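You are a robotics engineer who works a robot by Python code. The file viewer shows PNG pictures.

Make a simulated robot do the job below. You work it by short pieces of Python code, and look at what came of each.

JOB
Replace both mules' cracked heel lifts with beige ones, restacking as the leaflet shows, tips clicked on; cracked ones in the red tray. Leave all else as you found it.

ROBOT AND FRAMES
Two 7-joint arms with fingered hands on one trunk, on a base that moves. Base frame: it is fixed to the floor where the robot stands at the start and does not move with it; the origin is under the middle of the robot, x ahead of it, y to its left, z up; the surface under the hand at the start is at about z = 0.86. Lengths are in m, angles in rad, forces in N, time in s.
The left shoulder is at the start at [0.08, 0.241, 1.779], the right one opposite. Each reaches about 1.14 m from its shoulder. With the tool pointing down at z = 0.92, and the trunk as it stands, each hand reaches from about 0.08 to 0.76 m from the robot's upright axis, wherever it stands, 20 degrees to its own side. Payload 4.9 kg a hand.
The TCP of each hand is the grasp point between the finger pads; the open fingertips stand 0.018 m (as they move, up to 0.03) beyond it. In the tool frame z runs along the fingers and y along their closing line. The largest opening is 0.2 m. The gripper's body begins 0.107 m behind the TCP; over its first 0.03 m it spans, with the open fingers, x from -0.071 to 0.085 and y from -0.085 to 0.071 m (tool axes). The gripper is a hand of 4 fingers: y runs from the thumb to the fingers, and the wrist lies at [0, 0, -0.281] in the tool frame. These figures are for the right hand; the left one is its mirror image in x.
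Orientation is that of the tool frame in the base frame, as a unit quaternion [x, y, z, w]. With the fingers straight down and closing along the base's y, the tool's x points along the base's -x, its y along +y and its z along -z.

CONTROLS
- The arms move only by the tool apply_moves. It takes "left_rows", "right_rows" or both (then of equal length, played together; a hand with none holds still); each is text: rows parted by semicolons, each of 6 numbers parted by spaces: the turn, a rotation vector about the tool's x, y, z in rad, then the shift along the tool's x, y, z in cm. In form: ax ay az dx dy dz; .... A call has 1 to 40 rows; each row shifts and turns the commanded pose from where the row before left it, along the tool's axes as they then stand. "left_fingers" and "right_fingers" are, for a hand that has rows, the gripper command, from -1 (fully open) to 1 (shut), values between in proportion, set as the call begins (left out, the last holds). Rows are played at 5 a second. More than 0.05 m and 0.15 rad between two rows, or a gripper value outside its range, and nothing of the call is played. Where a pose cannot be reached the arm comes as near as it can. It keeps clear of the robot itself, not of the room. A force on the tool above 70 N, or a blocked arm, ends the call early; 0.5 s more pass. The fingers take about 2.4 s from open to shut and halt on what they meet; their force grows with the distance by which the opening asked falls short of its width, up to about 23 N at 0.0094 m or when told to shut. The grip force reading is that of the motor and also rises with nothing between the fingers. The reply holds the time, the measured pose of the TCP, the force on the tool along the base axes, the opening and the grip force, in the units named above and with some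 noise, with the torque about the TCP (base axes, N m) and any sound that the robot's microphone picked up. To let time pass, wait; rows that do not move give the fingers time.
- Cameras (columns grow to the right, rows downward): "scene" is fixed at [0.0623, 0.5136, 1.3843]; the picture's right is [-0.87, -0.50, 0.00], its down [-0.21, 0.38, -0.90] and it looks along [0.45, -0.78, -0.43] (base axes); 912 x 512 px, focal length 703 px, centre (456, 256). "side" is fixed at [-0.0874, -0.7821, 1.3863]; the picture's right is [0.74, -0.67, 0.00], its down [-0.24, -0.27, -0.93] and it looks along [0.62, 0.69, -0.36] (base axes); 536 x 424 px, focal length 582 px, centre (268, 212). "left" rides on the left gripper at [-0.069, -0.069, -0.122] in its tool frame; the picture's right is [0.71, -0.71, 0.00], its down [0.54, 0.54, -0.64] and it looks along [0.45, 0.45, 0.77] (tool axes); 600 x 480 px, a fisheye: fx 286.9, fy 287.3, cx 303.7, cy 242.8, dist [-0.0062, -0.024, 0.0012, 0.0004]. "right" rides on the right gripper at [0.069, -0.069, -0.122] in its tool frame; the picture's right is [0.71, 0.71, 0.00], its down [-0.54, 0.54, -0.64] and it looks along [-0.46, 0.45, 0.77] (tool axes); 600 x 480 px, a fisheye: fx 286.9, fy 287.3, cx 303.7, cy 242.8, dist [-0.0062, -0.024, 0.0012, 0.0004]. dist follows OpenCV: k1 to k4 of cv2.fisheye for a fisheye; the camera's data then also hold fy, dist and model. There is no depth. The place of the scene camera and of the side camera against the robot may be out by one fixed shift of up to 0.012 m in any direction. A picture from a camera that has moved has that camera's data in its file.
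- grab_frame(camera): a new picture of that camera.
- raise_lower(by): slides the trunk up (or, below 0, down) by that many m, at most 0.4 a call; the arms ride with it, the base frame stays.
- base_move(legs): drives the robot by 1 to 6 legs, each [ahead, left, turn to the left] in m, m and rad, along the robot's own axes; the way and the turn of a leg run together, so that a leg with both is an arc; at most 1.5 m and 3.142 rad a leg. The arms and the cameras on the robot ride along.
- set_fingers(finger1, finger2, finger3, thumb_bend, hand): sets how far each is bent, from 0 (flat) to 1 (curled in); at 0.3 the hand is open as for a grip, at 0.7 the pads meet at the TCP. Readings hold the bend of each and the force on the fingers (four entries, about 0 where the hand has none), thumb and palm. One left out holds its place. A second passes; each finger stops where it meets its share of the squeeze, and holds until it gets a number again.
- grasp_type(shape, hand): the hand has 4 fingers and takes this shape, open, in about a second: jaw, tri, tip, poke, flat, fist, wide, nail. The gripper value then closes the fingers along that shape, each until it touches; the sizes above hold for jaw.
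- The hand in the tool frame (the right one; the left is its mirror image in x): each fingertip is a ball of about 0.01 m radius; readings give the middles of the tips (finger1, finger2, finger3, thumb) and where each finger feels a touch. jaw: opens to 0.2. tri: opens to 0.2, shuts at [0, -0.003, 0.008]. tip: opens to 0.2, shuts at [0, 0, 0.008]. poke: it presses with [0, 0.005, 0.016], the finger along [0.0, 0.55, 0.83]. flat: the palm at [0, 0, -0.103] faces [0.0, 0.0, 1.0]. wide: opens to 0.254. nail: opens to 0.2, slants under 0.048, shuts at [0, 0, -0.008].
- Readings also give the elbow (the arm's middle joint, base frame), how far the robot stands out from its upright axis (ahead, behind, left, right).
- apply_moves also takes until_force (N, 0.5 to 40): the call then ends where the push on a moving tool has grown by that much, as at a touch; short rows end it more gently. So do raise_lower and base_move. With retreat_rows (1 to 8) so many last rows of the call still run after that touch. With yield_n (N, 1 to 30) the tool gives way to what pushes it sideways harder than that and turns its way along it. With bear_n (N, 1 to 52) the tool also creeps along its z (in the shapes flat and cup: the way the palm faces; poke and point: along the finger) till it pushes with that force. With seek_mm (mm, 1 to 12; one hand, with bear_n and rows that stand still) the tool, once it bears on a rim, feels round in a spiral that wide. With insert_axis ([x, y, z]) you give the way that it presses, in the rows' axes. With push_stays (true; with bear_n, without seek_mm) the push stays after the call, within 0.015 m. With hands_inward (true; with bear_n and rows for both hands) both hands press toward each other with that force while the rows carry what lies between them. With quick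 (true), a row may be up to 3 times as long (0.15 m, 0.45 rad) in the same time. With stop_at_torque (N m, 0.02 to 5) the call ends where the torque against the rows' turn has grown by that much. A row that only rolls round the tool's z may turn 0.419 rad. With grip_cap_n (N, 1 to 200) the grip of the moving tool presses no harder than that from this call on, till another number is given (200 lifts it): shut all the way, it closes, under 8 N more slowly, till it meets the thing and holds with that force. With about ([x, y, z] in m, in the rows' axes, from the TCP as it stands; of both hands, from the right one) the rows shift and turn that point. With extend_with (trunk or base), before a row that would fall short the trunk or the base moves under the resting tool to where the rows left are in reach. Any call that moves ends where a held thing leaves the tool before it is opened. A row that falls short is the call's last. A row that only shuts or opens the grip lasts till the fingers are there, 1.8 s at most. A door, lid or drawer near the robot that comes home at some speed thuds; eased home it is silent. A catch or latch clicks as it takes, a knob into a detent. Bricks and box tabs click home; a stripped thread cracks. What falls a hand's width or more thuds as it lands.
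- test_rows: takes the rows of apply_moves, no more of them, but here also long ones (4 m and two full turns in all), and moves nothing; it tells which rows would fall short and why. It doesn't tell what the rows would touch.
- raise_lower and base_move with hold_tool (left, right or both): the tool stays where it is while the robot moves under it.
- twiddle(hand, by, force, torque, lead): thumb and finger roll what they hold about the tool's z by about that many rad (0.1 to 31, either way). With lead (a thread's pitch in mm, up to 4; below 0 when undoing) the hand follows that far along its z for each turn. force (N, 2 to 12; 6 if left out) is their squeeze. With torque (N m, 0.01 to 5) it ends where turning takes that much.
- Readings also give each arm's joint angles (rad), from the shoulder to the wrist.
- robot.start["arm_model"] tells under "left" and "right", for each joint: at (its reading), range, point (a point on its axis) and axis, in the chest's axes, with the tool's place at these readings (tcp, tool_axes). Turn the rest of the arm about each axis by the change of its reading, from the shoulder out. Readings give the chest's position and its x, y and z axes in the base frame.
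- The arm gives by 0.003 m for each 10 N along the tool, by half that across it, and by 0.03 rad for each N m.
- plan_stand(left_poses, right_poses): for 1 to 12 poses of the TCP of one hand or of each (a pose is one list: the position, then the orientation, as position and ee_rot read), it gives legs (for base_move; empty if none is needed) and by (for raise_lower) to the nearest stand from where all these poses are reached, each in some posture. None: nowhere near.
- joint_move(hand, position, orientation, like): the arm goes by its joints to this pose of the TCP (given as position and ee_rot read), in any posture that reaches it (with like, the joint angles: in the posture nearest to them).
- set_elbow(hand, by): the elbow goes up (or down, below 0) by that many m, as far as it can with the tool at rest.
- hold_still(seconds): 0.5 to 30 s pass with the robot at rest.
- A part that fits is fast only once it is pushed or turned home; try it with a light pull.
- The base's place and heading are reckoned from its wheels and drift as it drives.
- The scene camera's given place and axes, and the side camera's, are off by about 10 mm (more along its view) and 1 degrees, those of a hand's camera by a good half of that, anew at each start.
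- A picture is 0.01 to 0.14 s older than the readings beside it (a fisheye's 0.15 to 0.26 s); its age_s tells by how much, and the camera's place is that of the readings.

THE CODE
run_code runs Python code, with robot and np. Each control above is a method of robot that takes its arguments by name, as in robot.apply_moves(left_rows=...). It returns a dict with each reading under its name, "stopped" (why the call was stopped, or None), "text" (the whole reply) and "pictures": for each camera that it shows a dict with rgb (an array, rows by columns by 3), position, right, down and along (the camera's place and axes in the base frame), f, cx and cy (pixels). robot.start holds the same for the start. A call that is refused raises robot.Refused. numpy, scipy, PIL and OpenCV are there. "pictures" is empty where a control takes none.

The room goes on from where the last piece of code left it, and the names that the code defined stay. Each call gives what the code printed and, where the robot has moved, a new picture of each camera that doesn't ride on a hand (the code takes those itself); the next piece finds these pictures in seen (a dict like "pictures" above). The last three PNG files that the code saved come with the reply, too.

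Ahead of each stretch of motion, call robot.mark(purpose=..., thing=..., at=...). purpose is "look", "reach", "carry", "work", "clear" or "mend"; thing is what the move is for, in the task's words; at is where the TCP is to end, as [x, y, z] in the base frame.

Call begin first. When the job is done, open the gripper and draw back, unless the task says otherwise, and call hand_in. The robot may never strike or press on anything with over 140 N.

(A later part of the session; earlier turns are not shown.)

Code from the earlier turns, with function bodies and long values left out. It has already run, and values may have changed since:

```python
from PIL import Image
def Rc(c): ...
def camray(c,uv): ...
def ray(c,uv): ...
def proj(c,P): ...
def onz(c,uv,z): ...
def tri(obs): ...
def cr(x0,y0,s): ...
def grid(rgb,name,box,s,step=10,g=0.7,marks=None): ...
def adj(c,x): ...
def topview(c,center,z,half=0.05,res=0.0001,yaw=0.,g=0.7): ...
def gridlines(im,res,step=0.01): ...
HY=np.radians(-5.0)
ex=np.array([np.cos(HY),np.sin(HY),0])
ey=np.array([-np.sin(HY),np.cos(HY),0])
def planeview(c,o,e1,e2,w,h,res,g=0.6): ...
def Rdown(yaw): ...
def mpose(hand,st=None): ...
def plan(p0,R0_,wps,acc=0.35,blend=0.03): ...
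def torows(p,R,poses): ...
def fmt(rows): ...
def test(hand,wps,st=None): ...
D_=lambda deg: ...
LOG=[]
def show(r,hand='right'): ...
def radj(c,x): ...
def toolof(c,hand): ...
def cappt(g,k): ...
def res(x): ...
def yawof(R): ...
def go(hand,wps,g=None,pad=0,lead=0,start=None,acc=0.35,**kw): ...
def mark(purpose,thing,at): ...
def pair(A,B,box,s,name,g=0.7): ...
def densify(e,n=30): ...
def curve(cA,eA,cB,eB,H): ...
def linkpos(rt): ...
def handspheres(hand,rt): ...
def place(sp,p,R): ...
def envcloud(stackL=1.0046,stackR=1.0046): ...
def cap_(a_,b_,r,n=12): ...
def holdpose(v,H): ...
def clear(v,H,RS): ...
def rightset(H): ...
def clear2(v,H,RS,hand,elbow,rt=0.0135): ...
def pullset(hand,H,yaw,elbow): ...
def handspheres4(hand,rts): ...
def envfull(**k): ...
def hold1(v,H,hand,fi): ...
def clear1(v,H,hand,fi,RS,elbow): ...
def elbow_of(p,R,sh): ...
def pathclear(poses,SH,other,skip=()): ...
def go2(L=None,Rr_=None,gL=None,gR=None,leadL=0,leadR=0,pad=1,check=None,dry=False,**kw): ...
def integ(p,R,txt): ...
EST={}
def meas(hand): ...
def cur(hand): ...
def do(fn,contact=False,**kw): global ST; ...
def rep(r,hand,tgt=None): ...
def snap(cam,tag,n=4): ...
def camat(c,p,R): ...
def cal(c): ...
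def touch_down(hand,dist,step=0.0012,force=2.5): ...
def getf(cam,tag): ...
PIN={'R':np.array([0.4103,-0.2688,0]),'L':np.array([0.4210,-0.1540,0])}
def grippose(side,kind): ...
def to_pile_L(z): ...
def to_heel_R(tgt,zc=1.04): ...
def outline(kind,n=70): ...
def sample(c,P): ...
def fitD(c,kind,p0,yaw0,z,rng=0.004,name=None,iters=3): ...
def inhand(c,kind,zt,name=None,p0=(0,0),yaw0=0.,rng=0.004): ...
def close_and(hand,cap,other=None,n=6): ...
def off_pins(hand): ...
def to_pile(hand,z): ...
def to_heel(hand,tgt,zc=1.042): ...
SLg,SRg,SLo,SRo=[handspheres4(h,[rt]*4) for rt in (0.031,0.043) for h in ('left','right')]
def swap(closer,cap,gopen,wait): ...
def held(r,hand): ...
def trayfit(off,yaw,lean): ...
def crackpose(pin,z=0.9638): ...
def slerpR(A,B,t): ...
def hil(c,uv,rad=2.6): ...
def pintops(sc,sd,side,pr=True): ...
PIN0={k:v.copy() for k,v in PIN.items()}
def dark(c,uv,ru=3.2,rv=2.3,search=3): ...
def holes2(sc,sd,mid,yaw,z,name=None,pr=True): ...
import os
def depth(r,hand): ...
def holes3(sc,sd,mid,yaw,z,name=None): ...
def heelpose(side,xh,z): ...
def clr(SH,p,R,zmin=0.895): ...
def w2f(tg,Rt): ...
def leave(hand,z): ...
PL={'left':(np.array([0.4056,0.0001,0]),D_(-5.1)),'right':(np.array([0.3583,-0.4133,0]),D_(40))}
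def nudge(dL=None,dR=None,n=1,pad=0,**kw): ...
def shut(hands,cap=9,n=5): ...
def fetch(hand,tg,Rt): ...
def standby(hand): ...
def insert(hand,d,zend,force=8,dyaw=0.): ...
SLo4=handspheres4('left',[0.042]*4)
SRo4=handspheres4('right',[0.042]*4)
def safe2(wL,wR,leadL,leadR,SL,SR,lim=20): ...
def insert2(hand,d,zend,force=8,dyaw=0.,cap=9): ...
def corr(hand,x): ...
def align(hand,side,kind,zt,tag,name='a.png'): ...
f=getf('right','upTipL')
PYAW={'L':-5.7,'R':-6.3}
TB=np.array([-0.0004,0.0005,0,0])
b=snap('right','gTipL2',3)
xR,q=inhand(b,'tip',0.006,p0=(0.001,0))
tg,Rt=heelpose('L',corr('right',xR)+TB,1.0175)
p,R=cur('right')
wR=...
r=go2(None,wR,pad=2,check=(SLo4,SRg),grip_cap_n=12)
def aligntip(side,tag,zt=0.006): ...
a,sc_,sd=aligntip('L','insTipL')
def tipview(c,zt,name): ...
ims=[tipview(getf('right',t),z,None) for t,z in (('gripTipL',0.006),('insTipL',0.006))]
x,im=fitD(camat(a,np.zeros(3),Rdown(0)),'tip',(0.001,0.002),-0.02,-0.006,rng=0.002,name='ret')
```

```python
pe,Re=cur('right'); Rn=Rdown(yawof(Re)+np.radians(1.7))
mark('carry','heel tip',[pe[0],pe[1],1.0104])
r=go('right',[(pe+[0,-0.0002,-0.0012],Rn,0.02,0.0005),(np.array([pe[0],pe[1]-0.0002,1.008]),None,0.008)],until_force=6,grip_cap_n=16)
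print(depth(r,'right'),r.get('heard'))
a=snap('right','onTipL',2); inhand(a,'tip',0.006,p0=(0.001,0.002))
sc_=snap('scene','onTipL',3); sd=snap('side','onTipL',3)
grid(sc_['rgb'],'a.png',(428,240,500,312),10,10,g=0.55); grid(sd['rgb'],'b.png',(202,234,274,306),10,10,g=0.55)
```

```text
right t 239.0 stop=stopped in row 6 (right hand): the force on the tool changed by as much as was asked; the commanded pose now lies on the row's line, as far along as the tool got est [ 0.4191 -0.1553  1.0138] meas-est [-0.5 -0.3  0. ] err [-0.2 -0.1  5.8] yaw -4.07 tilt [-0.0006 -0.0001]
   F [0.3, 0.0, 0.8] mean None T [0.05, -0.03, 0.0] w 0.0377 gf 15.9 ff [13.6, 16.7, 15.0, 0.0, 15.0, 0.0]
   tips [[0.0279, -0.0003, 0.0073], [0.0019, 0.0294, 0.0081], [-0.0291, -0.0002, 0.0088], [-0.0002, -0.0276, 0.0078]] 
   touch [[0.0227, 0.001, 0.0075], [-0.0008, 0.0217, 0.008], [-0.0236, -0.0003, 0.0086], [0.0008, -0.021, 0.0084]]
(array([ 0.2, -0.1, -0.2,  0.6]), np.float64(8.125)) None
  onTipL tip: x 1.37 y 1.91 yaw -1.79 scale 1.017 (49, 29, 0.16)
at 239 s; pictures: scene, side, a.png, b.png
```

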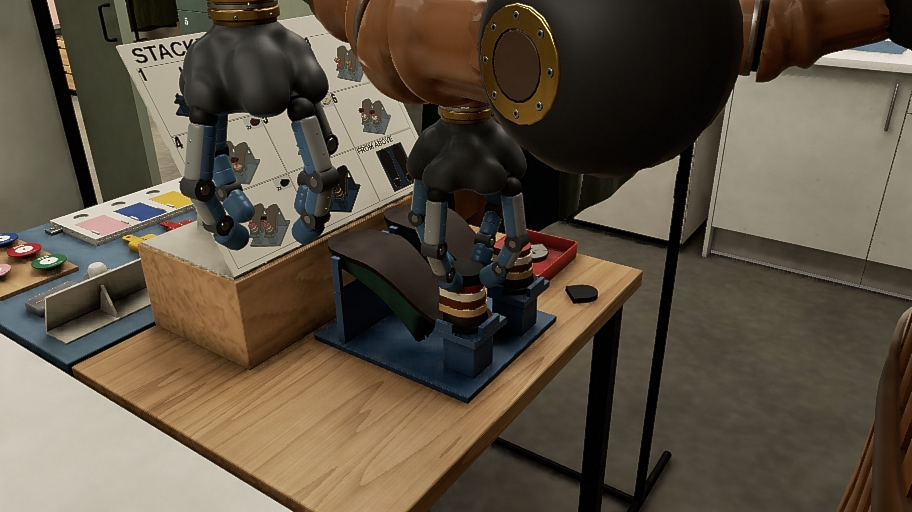

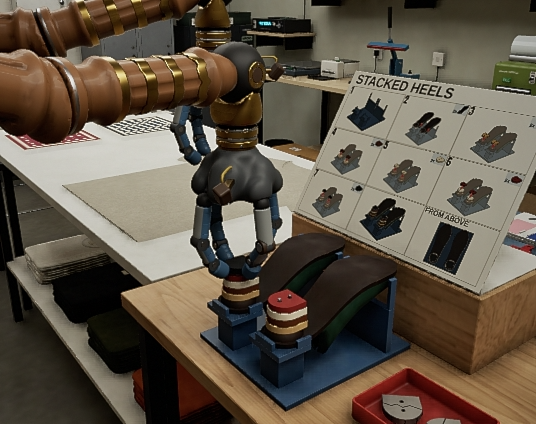

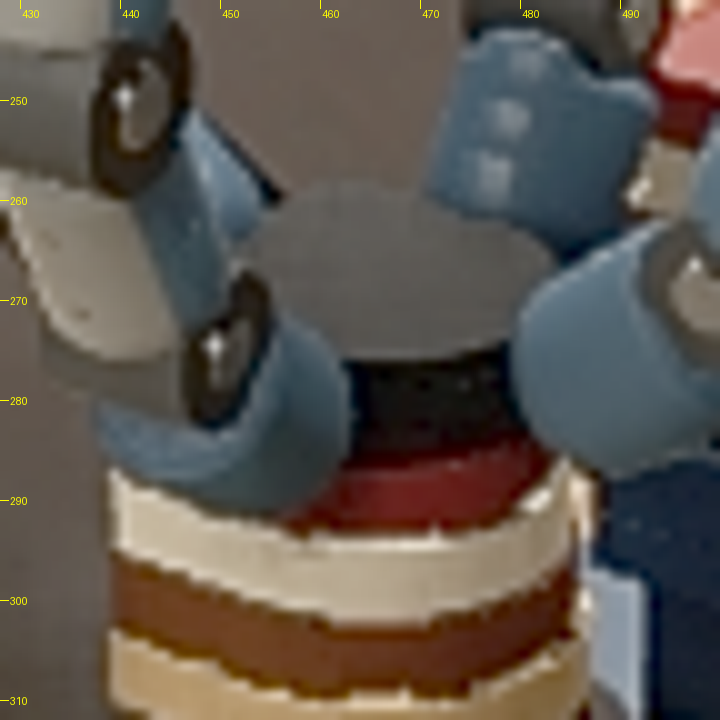

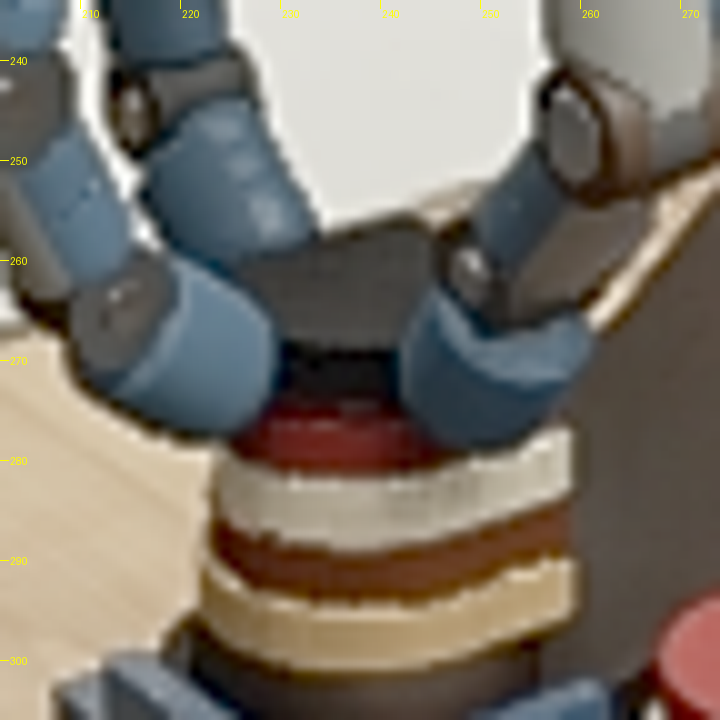

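```python
mark('work','heel tip',[0.4191,-0.1553,1.0095])
r=do(robot.apply_moves,right_rows=fmt([np.zeros(6)]*5),bear_n=15); rep(r,'right'); print(depth(r,'right'),r.get('heard'))
print(r['text'][-400:])
a=snap('right','prTipL',2); inhand(a,'tip',0.006,p0=(0.001,0.002))
sc_=snap('scene','prTipL',3); sd=snap('side','prTipL',3)
grid(sc_['rgb'],'a.png',(428,240,500,312),10,10,g=0.55); grid(sd['rgb'],'b.png',(202,234,274,306),10,10,g=0.55)
```

```text
right t 240.2 stop=None est [ 0.4196 -0.1543  1.0085] meas-est [0. 0. 0.] err None yaw -4.06 tilt [0.0008 0.0003]
   F [-2.6, 0.8, 14.9] mean [-0.05, 1.03, 9.48] T [0.04, 0.02, 0.02] w 0.0385 gf 15.9 ff [15.8, 19.5, 16.4, 0.1, 17.1, 0.0]
   tips [[0.0279, -0.0003, 0.0073], [0.0019, 0.0294, 0.0081], [-0.0289, 0.0001, 0.0068], [-0.0002, -0.0276, 0.0078]] 
   touch [[0.0225, 0.0016, 0.0074], [-0.0001, 0.0227, 0.0081], [-0.0227, -0.0004, 0.0078], [0.0002, -0.0202, 0.008]]
   * heard snap
(array([0.1, 0. , 1. , 0.2]), np.float64(7.825)) snap
1.798, -0.072, -1.555, -1.351]
right_elbow: [0.0133, -0.22, 1.3341]
right joints allow a turn about the tool's z of: [5.411, -1.745]
trunk travel left (down, up): [-0.796, 0.044]
robot x, y, heading: [0.0015, -0.0031, -0.002]
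stands out: [0.621, 0.3, 0.349, 0.329]
chest position: [0.0027, -0.0, 1.7791]
chest axes: [[1.0, -0.0001, -0.0014], [0.0001, 1.0, -0.0001], [0.0014, 0.0001, 1.0]]
heard: snap
  prTipL tip: x 1.96 y 2.66 yaw -1.59 scale 1.028 (51, 28, 0.24)
at 240 s; pictures: scene, side, a.png, b.png
```

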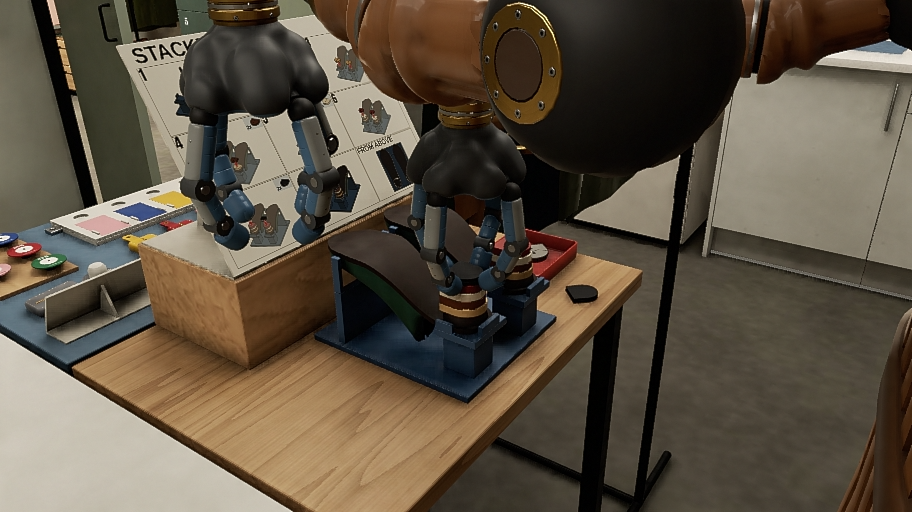

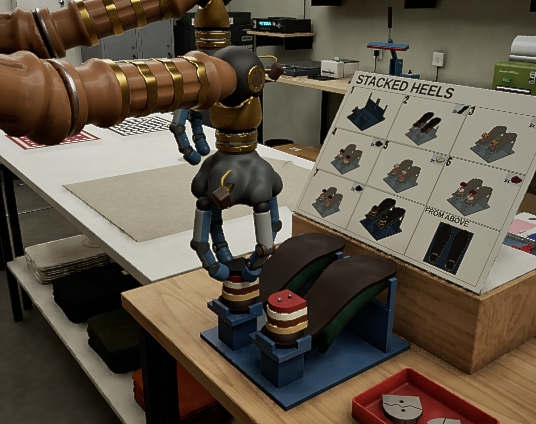

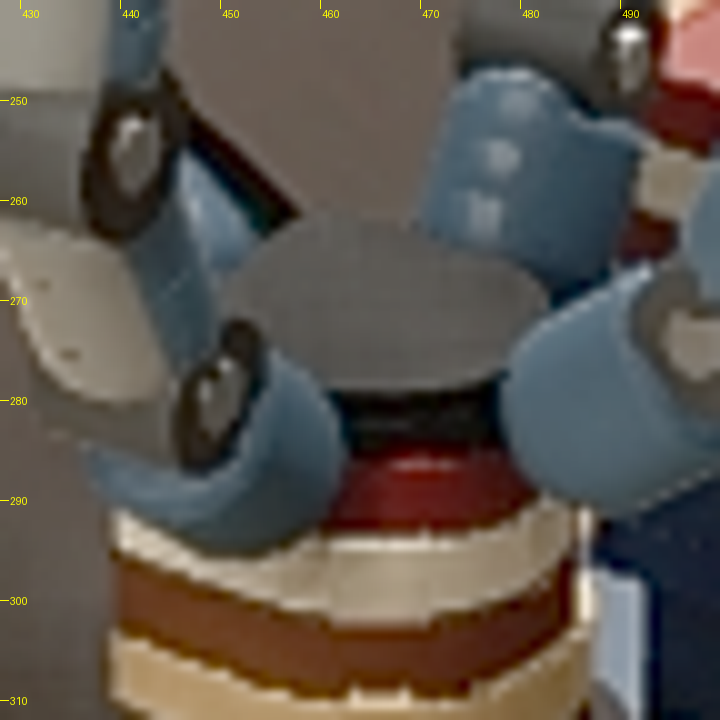

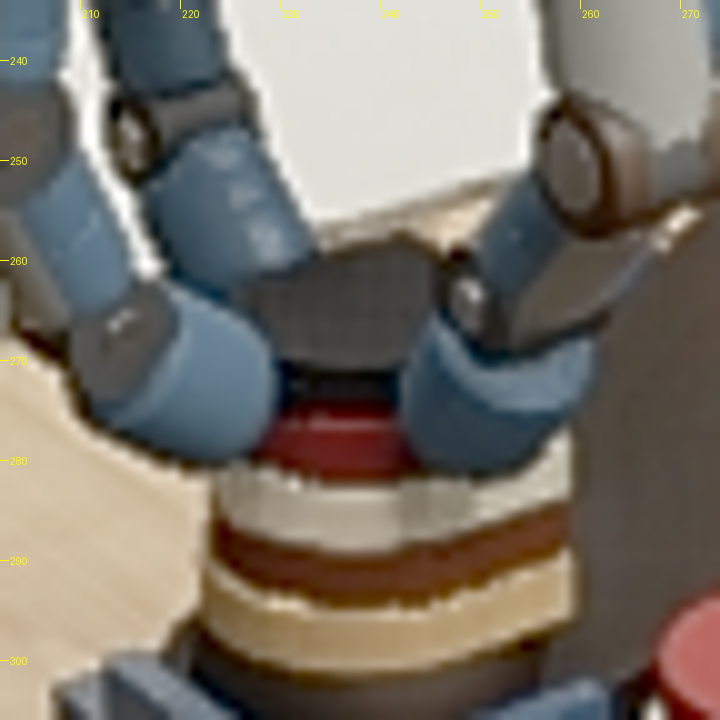

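```python
g=robot.grab_frame(camera='right'); print([k for k in g.keys()]); print(g.get('text','')[:700])
for kw,r in LOG:
    if 5<r['clock']<21 and 'right_rows' in kw: print(r['clock'],r['stopped'],{k:v for k,v in kw.items() if 'rows' not in k},r['right_position'],r['right_wrist_force'],r.get('right_mean force'),r.get('heard'))
```

```text
['stopped', 'text', 'taken', 'pictures']
taken
6.1 None {'right_fingers': 1.0, 'grip_cap_n': 16} [0.4115, -0.2687, 1.0097] [-0.3, 0.4, 0.3] [0.09, -0.11, 0.12] None
7.6 None {} [0.4093, -0.2683, 1.0157] [1.4, 0.6, -3.8] [2.05, -0.31, -3.43] None
13.0 None {} [0.4096, -0.2686, 1.0115] [-1.0, 0.7, 1.4] None None
20.1 None {} [0.4115, -0.2679, 1.0168] [0.4, 0.7, -0.9] [0.01, -0.02, -0.1] pop
at 240 s; pictures: none, as the robot has not moved
```

```python
mark('work','heel tip',[0.4196,-0.1543,1.011])
r=nudge(None,[0,0,0.0024],n=2,pad=3); rep(r,'right'); print(r.get('heard'))
sc2=snap('scene','pullTipL2',3); sd2=snap('side','pullTipL2',3)
pair(sc_,sc2,(428,240,500,342),8,'a.png',g=0.55); pair(sd,sd2,(202,234,274,322),8,'b.png',g=0.55)
```

```text
right t 241.3 stop=None est [ 0.4196 -0.1543  1.0109] meas-est [ 0.  -0.1 -2. ] err None yaw -4.06 tilt [0.0008 0.0003]
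   F [1.2, 0.7, 8.0] mean [0.17, 0.68, 8.45] T [0.05, -0.01, 0.04] w 0.0388 gf 16.1 ff [14.6, 19.0, 16.5, 0.0, 16.4, 0.0]
   tips [[0.0279, -0.0003, 0.0073], [0.0002, 0.0281, 0.0081], [-0.0284, 0.0004, 0.0077], [0.0003, -0.0272, 0.0081]] 
   touch [[0.0224, 0.0011, 0.0072], [0.0002, 0.0228, 0.0086], [-0.0226, 0.0005, 0.0065], [0.0001, -0.0199, 0.0089]]
None
at 241 s; pictures: scene, side, a.png, b.png
```

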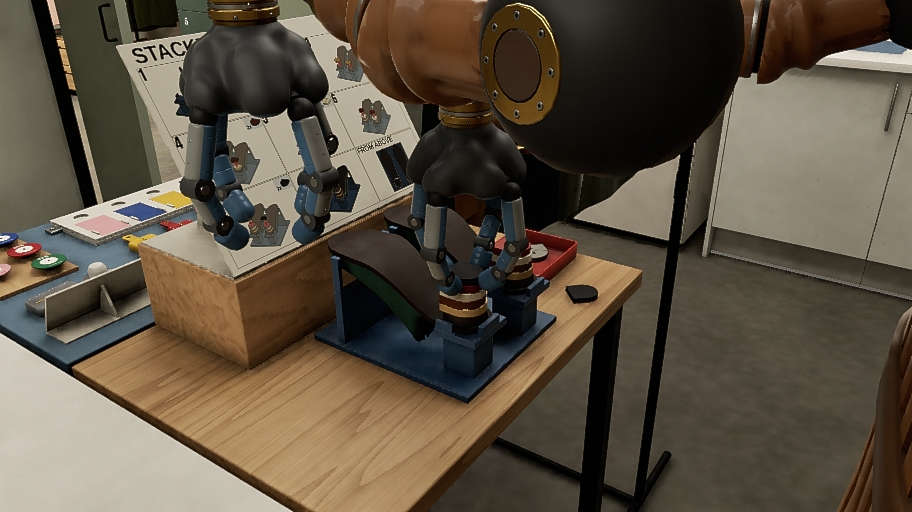

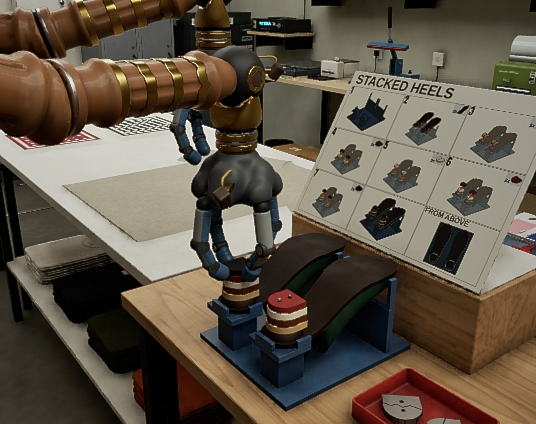

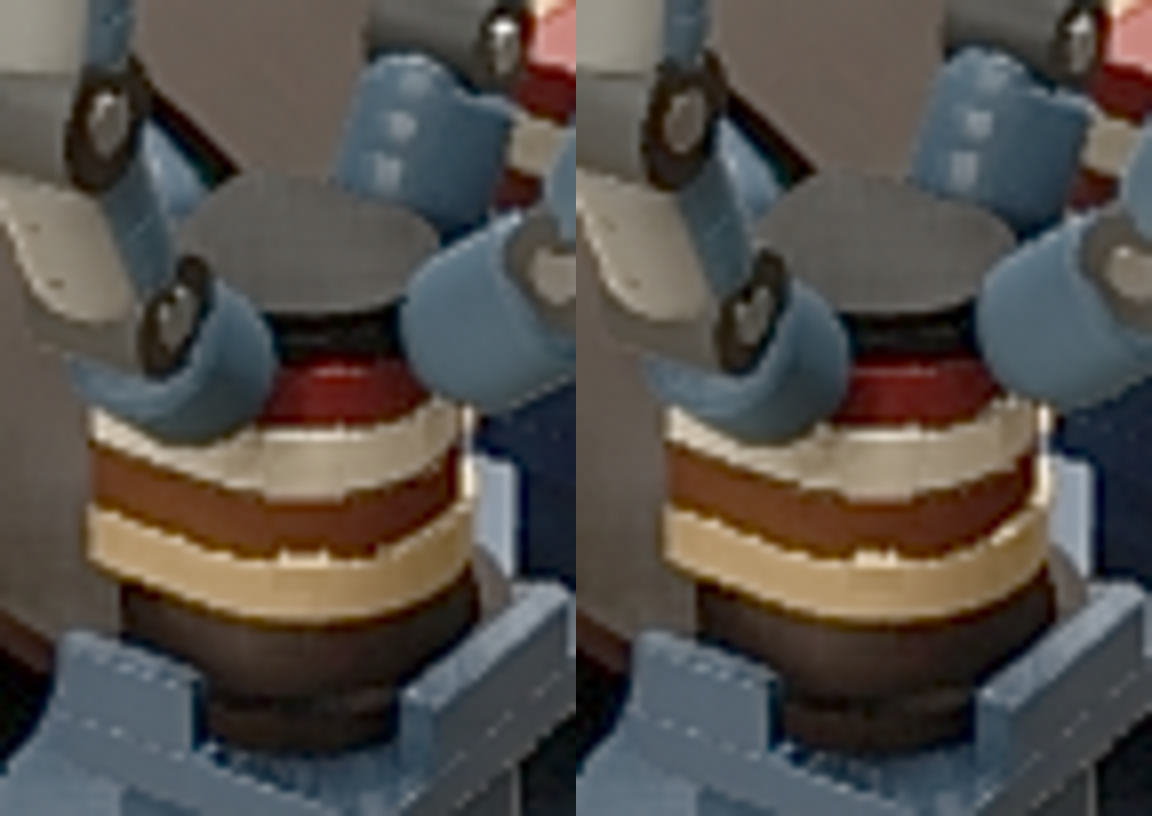

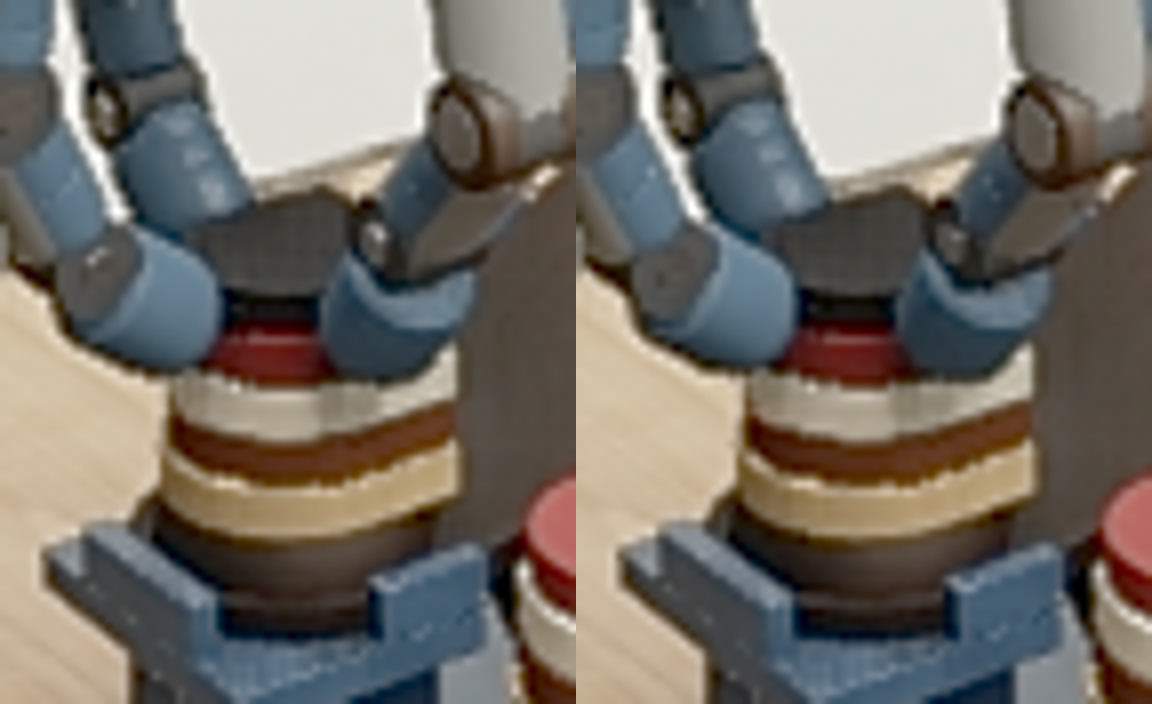

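```python
r=nudge(None,[0,0,0.0047],n=2,pad=3); rep(r,'right'); print(r.get('heard'))
sc2=snap('scene','pullTipL2',3); sd2=snap('side','pullTipL2',3)
pair(sc_,sc2,(428,240,500,342),8,'a.png',g=0.55); pair(sd,sd2,(202,234,274,322),8,'b.png',g=0.55)
```

```text
right t 242.5 stop=None est [ 0.4196 -0.1543  1.0156] meas-est [ 0.4 -0.3 -5.9] err None yaw -4.06 tilt [0.0008 0.0003]
   F [1.2, -0.2, -1.7] mean [0.65, 1.91, -0.73] T [-0.01, 0.0, 0.04] w 0.0377 gf 16.0 ff [13.0, 16.9, 15.6, 0.0, 14.4, 0.0]
   tips [[0.0277, -0.0004, 0.0077], [0.0002, 0.0281, 0.0081], [-0.0284, 0.0004, 0.0077], [-0.0005, -0.0266, 0.0079]] 
   touch [[0.0229, 0.0014, 0.0086], [-0.0002, 0.0228, 0.0089], [-0.0231, 0.0003, 0.0083], [0.0002, -0.0205, 0.0074]]
None
at 243 s; pictures: scene, side, a.png, b.png
```

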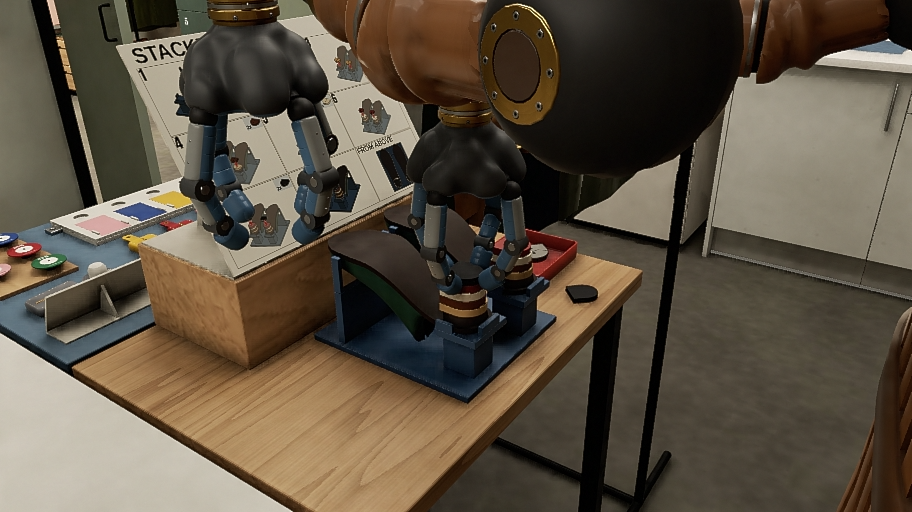

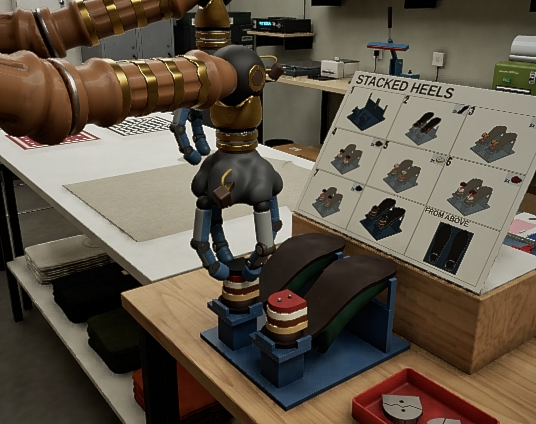

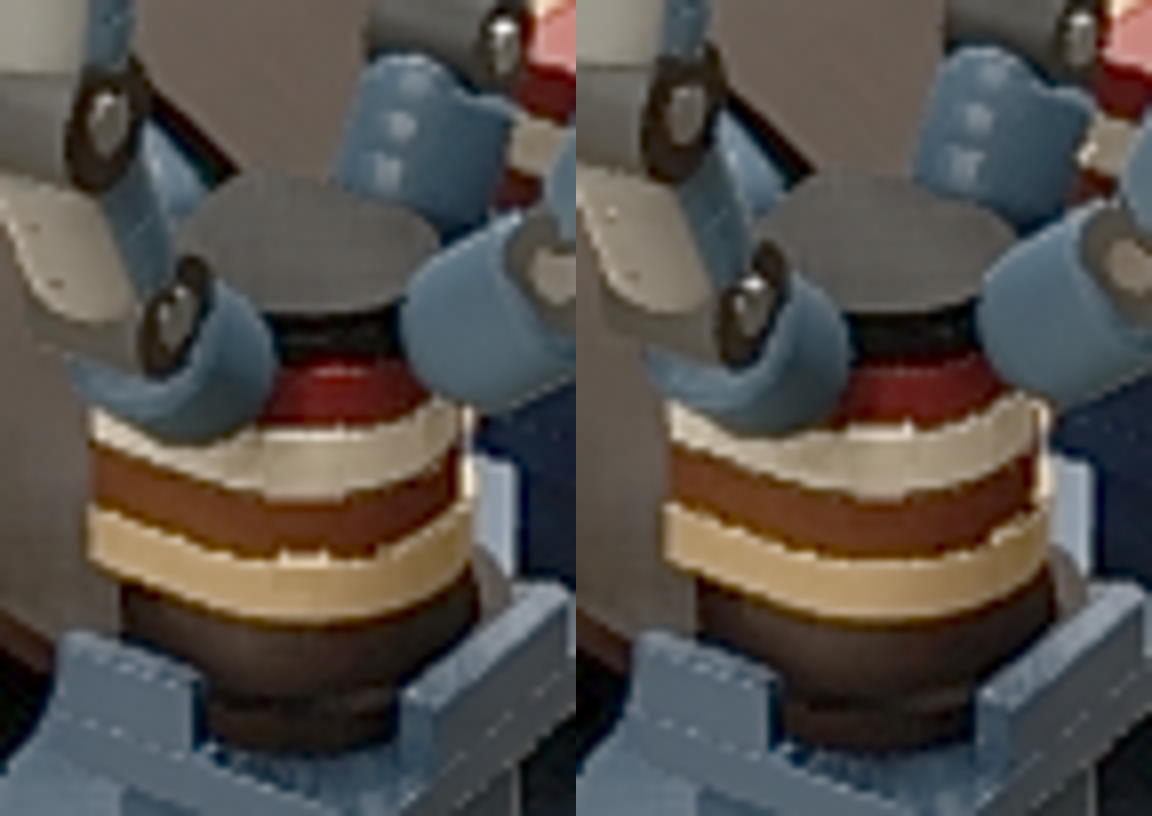

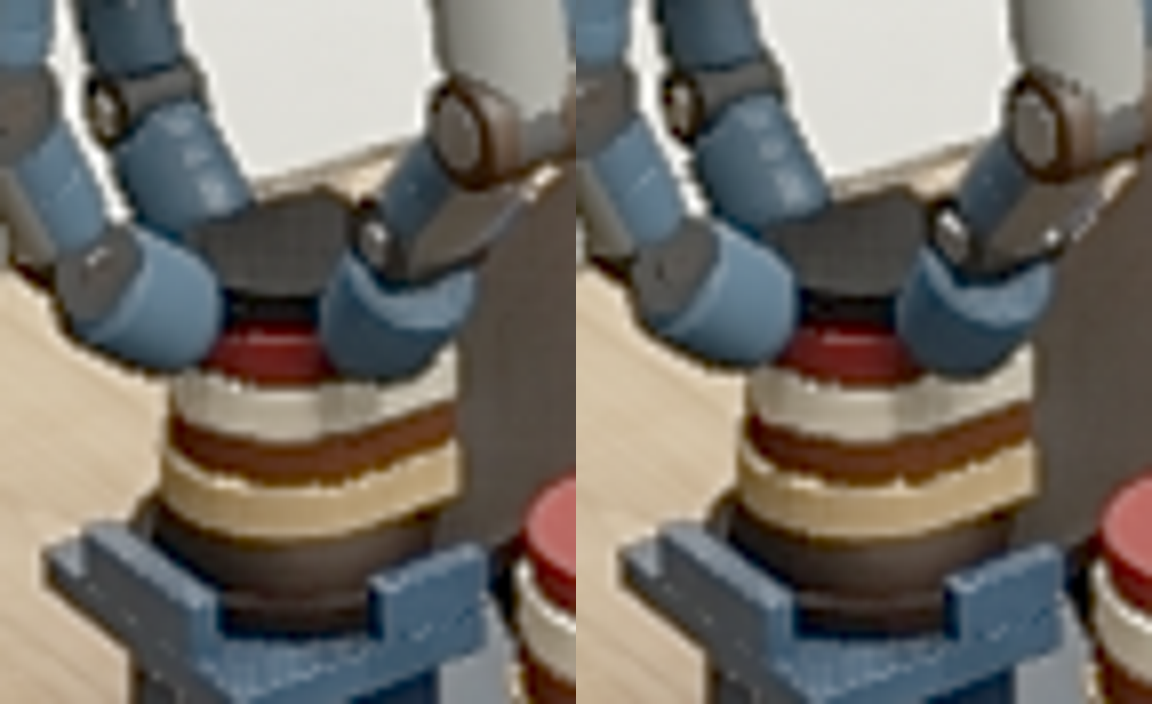

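```python
p,R=cur('right'); EST['right']=(p+[0,0,-0.0057],R)
r=nudge(None,[0,0,0.002],n=1,pad=3); rep(r,'right'); print(r.get('heard'))
sc2=snap('scene','pullTipL2',3); sd2=snap('side','pullTipL2',3)
pair(sc_,sc2,(428,240,500,342),8,'a.png',g=0.55); pair(sd,sd2,(202,234,274,322),8,'b.png',g=0.55)
```

```text
right t 243.4 stop=None est [ 0.4196 -0.1543  1.0119] meas-est [-0.4 -1.  -1.7] err None yaw -4.06 tilt [0.0008 0.0003]
   F [2.1, -0.8, -4.5] mean [2.01, -0.36, -4.08] T [0.02, 0.03, 0.07] w 0.038 gf 16.3 ff [12.9, 15.8, 16.2, 0.1, 14.2, 0.1]
   tips [[0.0277, -0.0004, 0.0077], [0.0002, 0.0281, 0.0081], [-0.0293, -0.0005, 0.0082], [-0.0005, -0.0266, 0.0079]] 
   touch [[0.0211, 0.001, 0.0073], [0.0005, 0.0227, 0.008], [-0.0224, -0.0001, 0.0085], [0.0, -0.0214, 0.0079]]
None
at 243 s; pictures: scene, side, a.png, b.png
```

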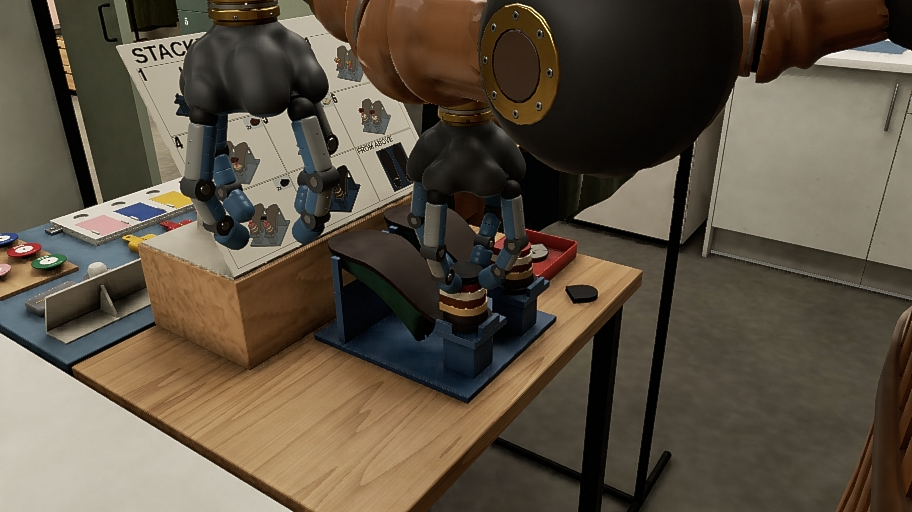

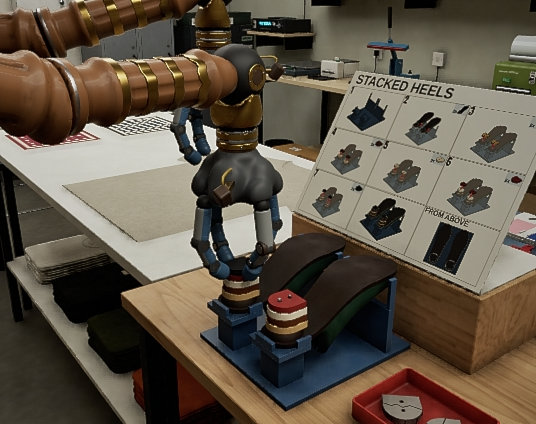

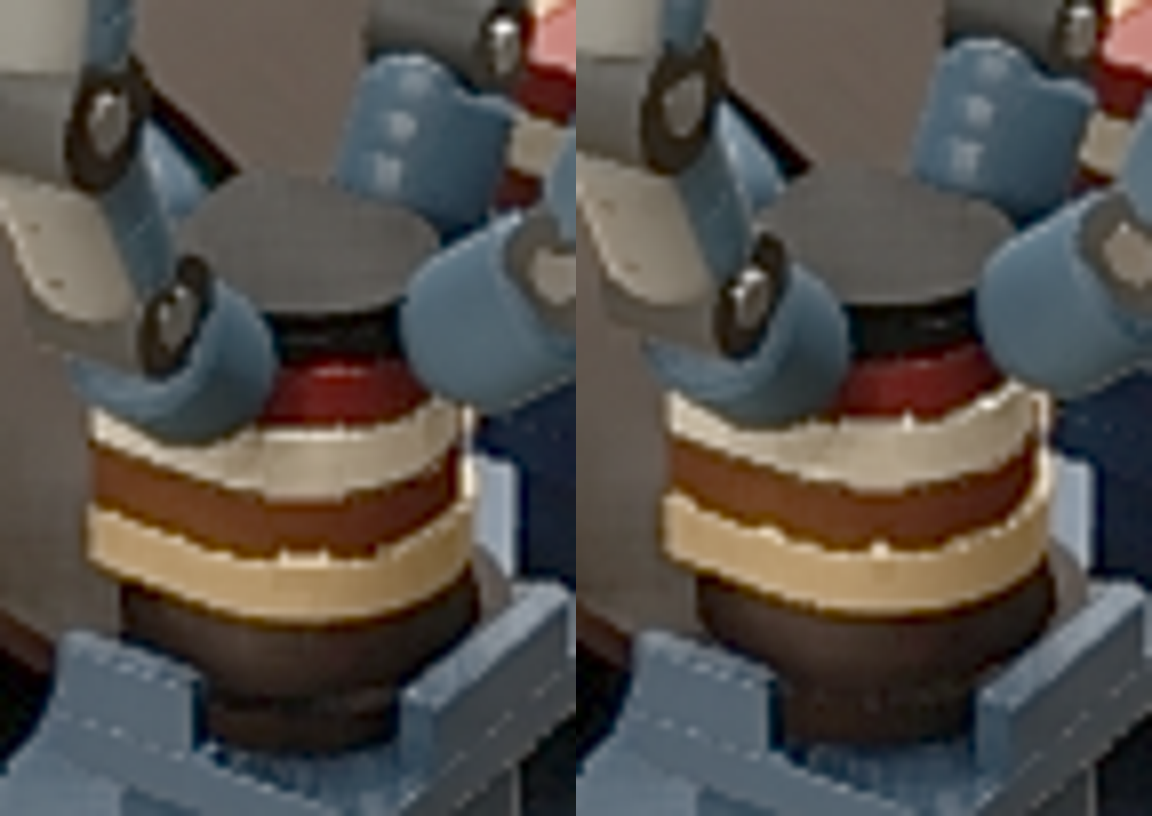

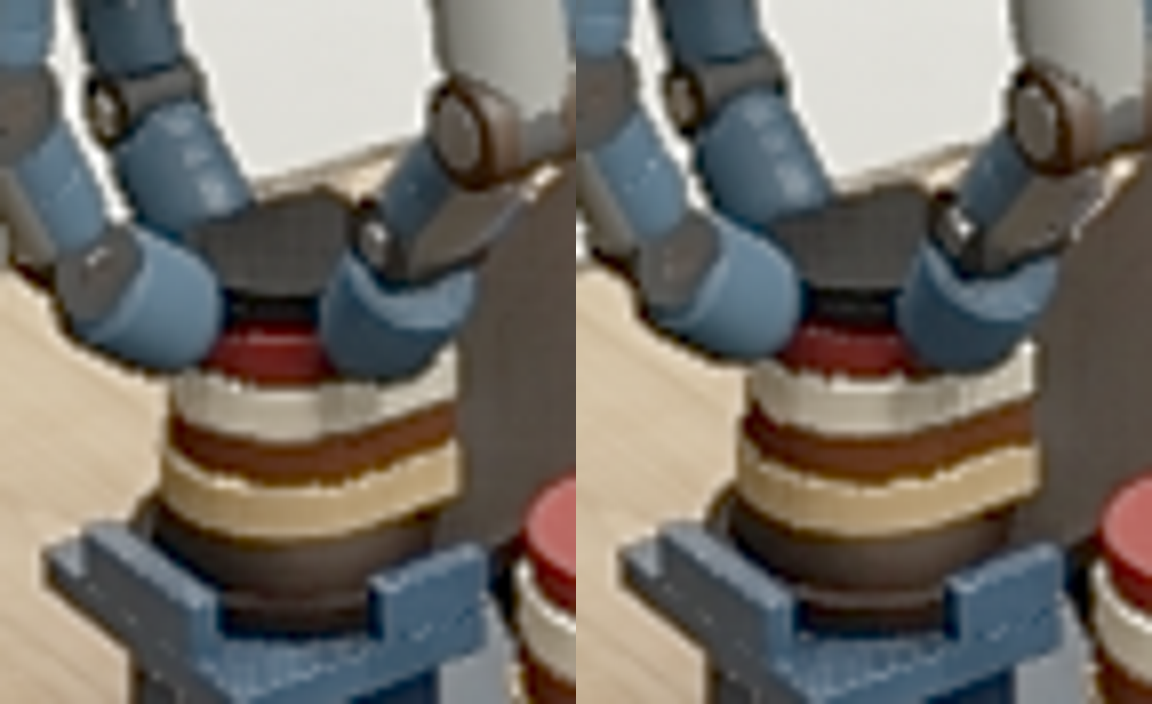

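```python
x,q=fitD(cal(sc2),'tip',(0.3595,-0.412),np.radians(40),0.8697); print(x,np.degrees(x[2]),q)
p,R=cur('right'); EST['right']=(p+[0,0,-0.0004],R); p,R=cur('right')
P,Rp=PL['right']; P=P+[0.0003,0.0007,0]
wR=[(np.array([p[0],p[1],1.042]),None,0.1,0.014),(P+[0.008,0.022,1.04],slerpR(Rp,Rdown(HY),0.2),0.23,0.05),(P+[0,0,0.90],D_(39.5),0.2,0.008),(P+[0,0,0.885],None,0.05,0.002),(P+[0,0,0.8782],None,0.02)]
mark('reach','second heel tip',wR[-1][0])
r=go2(None,wR,gR=0.42,leadR=2,pad=2,check=(SLo4,SRo4),contact=True); print(r.get('heard'))
b=snap('right','pkTipR',4); inhand(b,'tip',0.009,p0=(0.001,0.001),name='b.png')
sc_=snap('scene','tipLon',6); sd=snap('side','tipLon',6)
grid(sc_['rgb'],'a.png',(425,225,555,345),7,20); pintops(sc_,sd,'R')
```

```text
[ 0.3559 -0.4092  0.7197  1.004 ] 41.233420274336176 (46, 16, 0.55)
rows 20 hand-hand [85, 85, 83, 82, 97, 132, 176, 221, 263, 296, 315, 327, 332, 335, 336, 336, 336, 337, 337, 337]
env [(140, 6), (140, 6), (140, 10), (140, 23), (140, 25), (140, 25), (140, 25), (140, 24), (140, 35), (140, 55), (140, 57), (140, 51), (140, 34), (140, 20), (140, 15), (140, 5), (140, 1), (140, -1), (140, -1), (140, -1)]
right t 248.8 stop=None est [ 0.3586 -0.4126  0.8782] meas-est [ 0.4 -2.   1.6] err [ 0.  0. -0.] yaw 39.50 tilt [0. 0.]
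   F [-0.4, -0.3, 3.9] mean [-0.24, 0.3, 2.88] T [0.07, 0.06, 0.0] w 0.0582 gf 0.0 ff [0.4, 2.5, 0.0, 0.0, 0.4, 0.1]
   tips [[0.0377, 0.0, 0.0075], [0.0004, 0.0386, 0.0079], [-0.0392, 0.0002, 0.0075], [0.0002, -0.0391, 0.0079]] 
   touch [[0.0375, 0.0019, 0.019], [-0.0019, 0.0374, 0.0189], None, None]
None
  pkTipR tip: x -0.27 y 3.00 yaw -0.69 scale 1.011 (70, 57, 0.14)
   R 1 [ 0.4196 -0.2696  0.9992] [np.float64(0.1), np.float64(0.1)] [238, 160] [array([508.02, 239.66]), array([289.77, 295.22])]
   R -1 [ 0.4018 -0.2666  0.9988] [np.float64(0.4), np.float64(0.4)] [232, 202] [array([519.5 , 243.85]), array([279.26, 298.51])]
R mid [ 0.4107 -0.2681  0.999 ] vs PIN [-0.12 -0.03] len 18.0 yaw -9.4
at 249 s; pictures: scene, side, b.png, a.png
```

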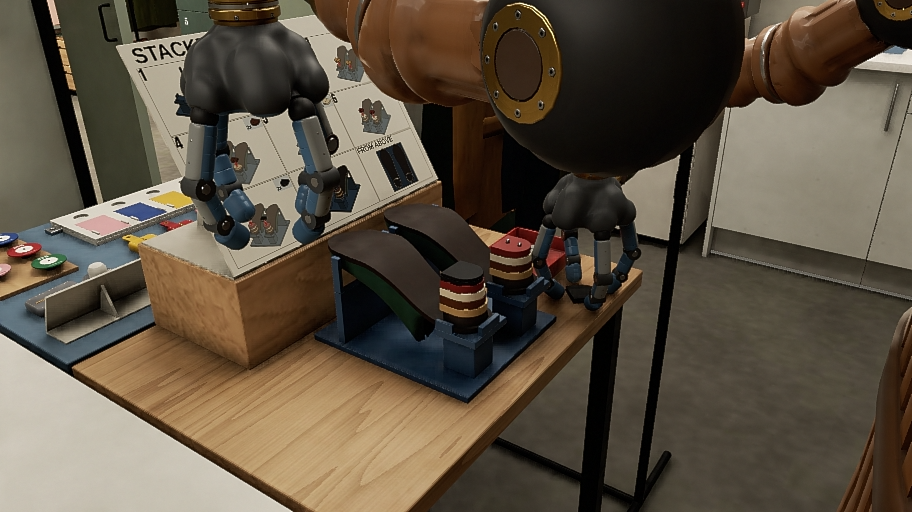

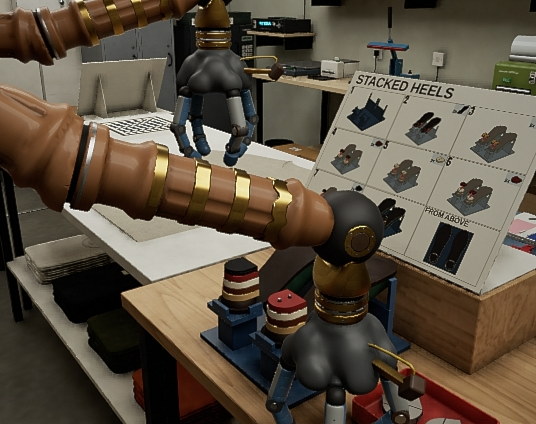

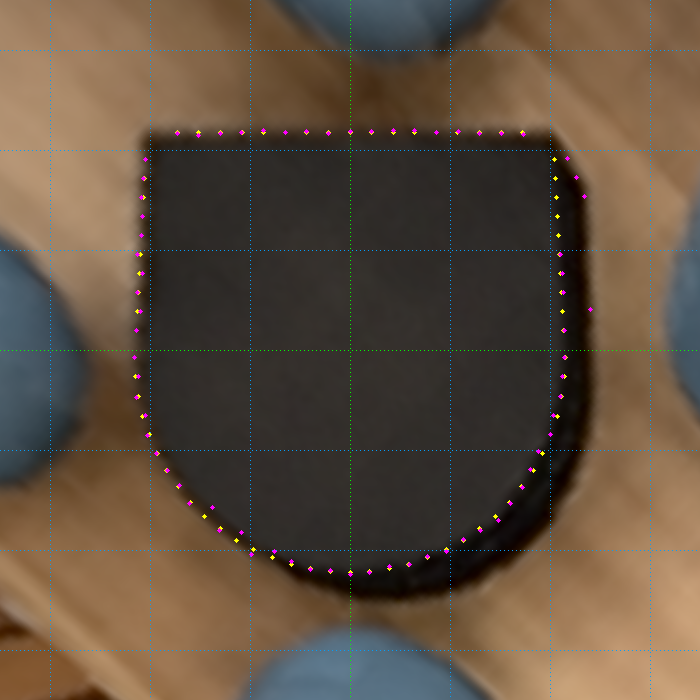

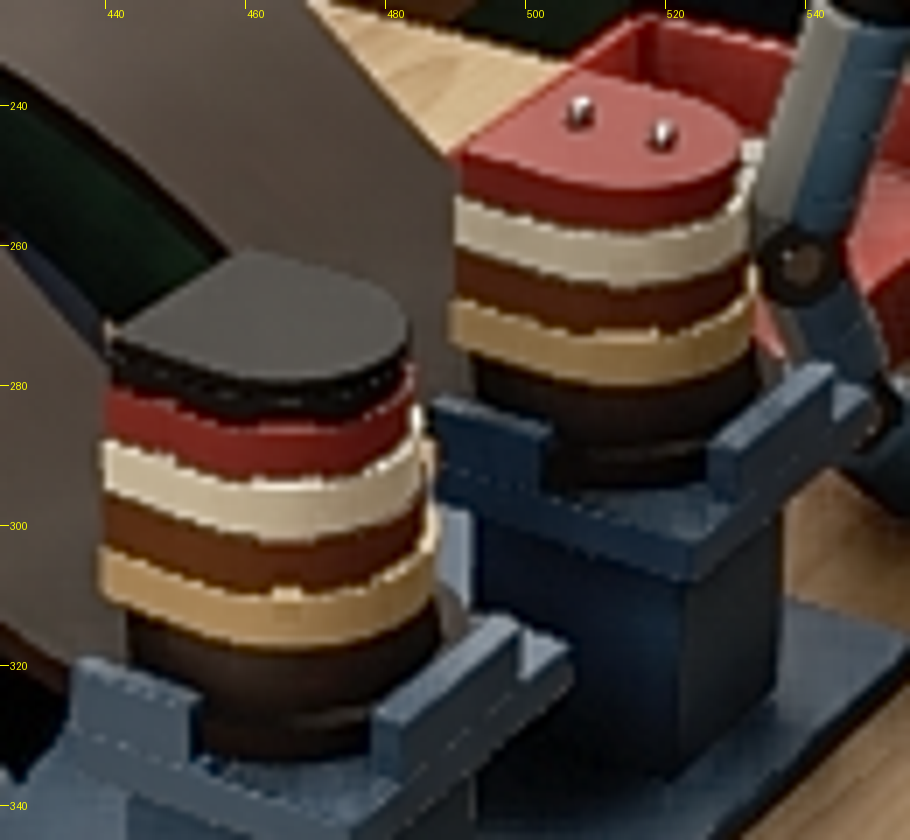

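```python
r=shut(['right'],cap=9,n=6); print(r['right_touch'],r['right_fingertips'])
b=snap('right','gTipR',4); xR,q=inhand(b,'tip',0.009,p0=(0.001,0.001),name='b.png')
grid(b['rgb'],'a.png',(200,130,420,320),4,20,g=0.5)
```

```text
right w 0.0397 ff [7.1, 7.8, 6.8, 0.1, 7.5, 0.1] F [0.5, -0.5, 1.5] (array([3.1, 3.6, 3.5, 2.4]), np.float64(10.175)) None
[[0.0217, 0.0014, 0.0104], [0.0001, 0.0226, 0.0106], [-0.0228, 0.0003, 0.01], [0.0006, -0.0196, 0.0097]] [[0.0278, 0.0002, 0.0073], [-0.0003, 0.0299, 0.007], [-0.0289, 0.0001, 0.0065], [0.0006, -0.0267, 0.0073]]
  gTipR tip: x 0.16 y 1.14 yaw 0.59 scale 1.016 (33, 20, 0.1)
at 250 s; pictures: scene, side, b.png, a.png
```

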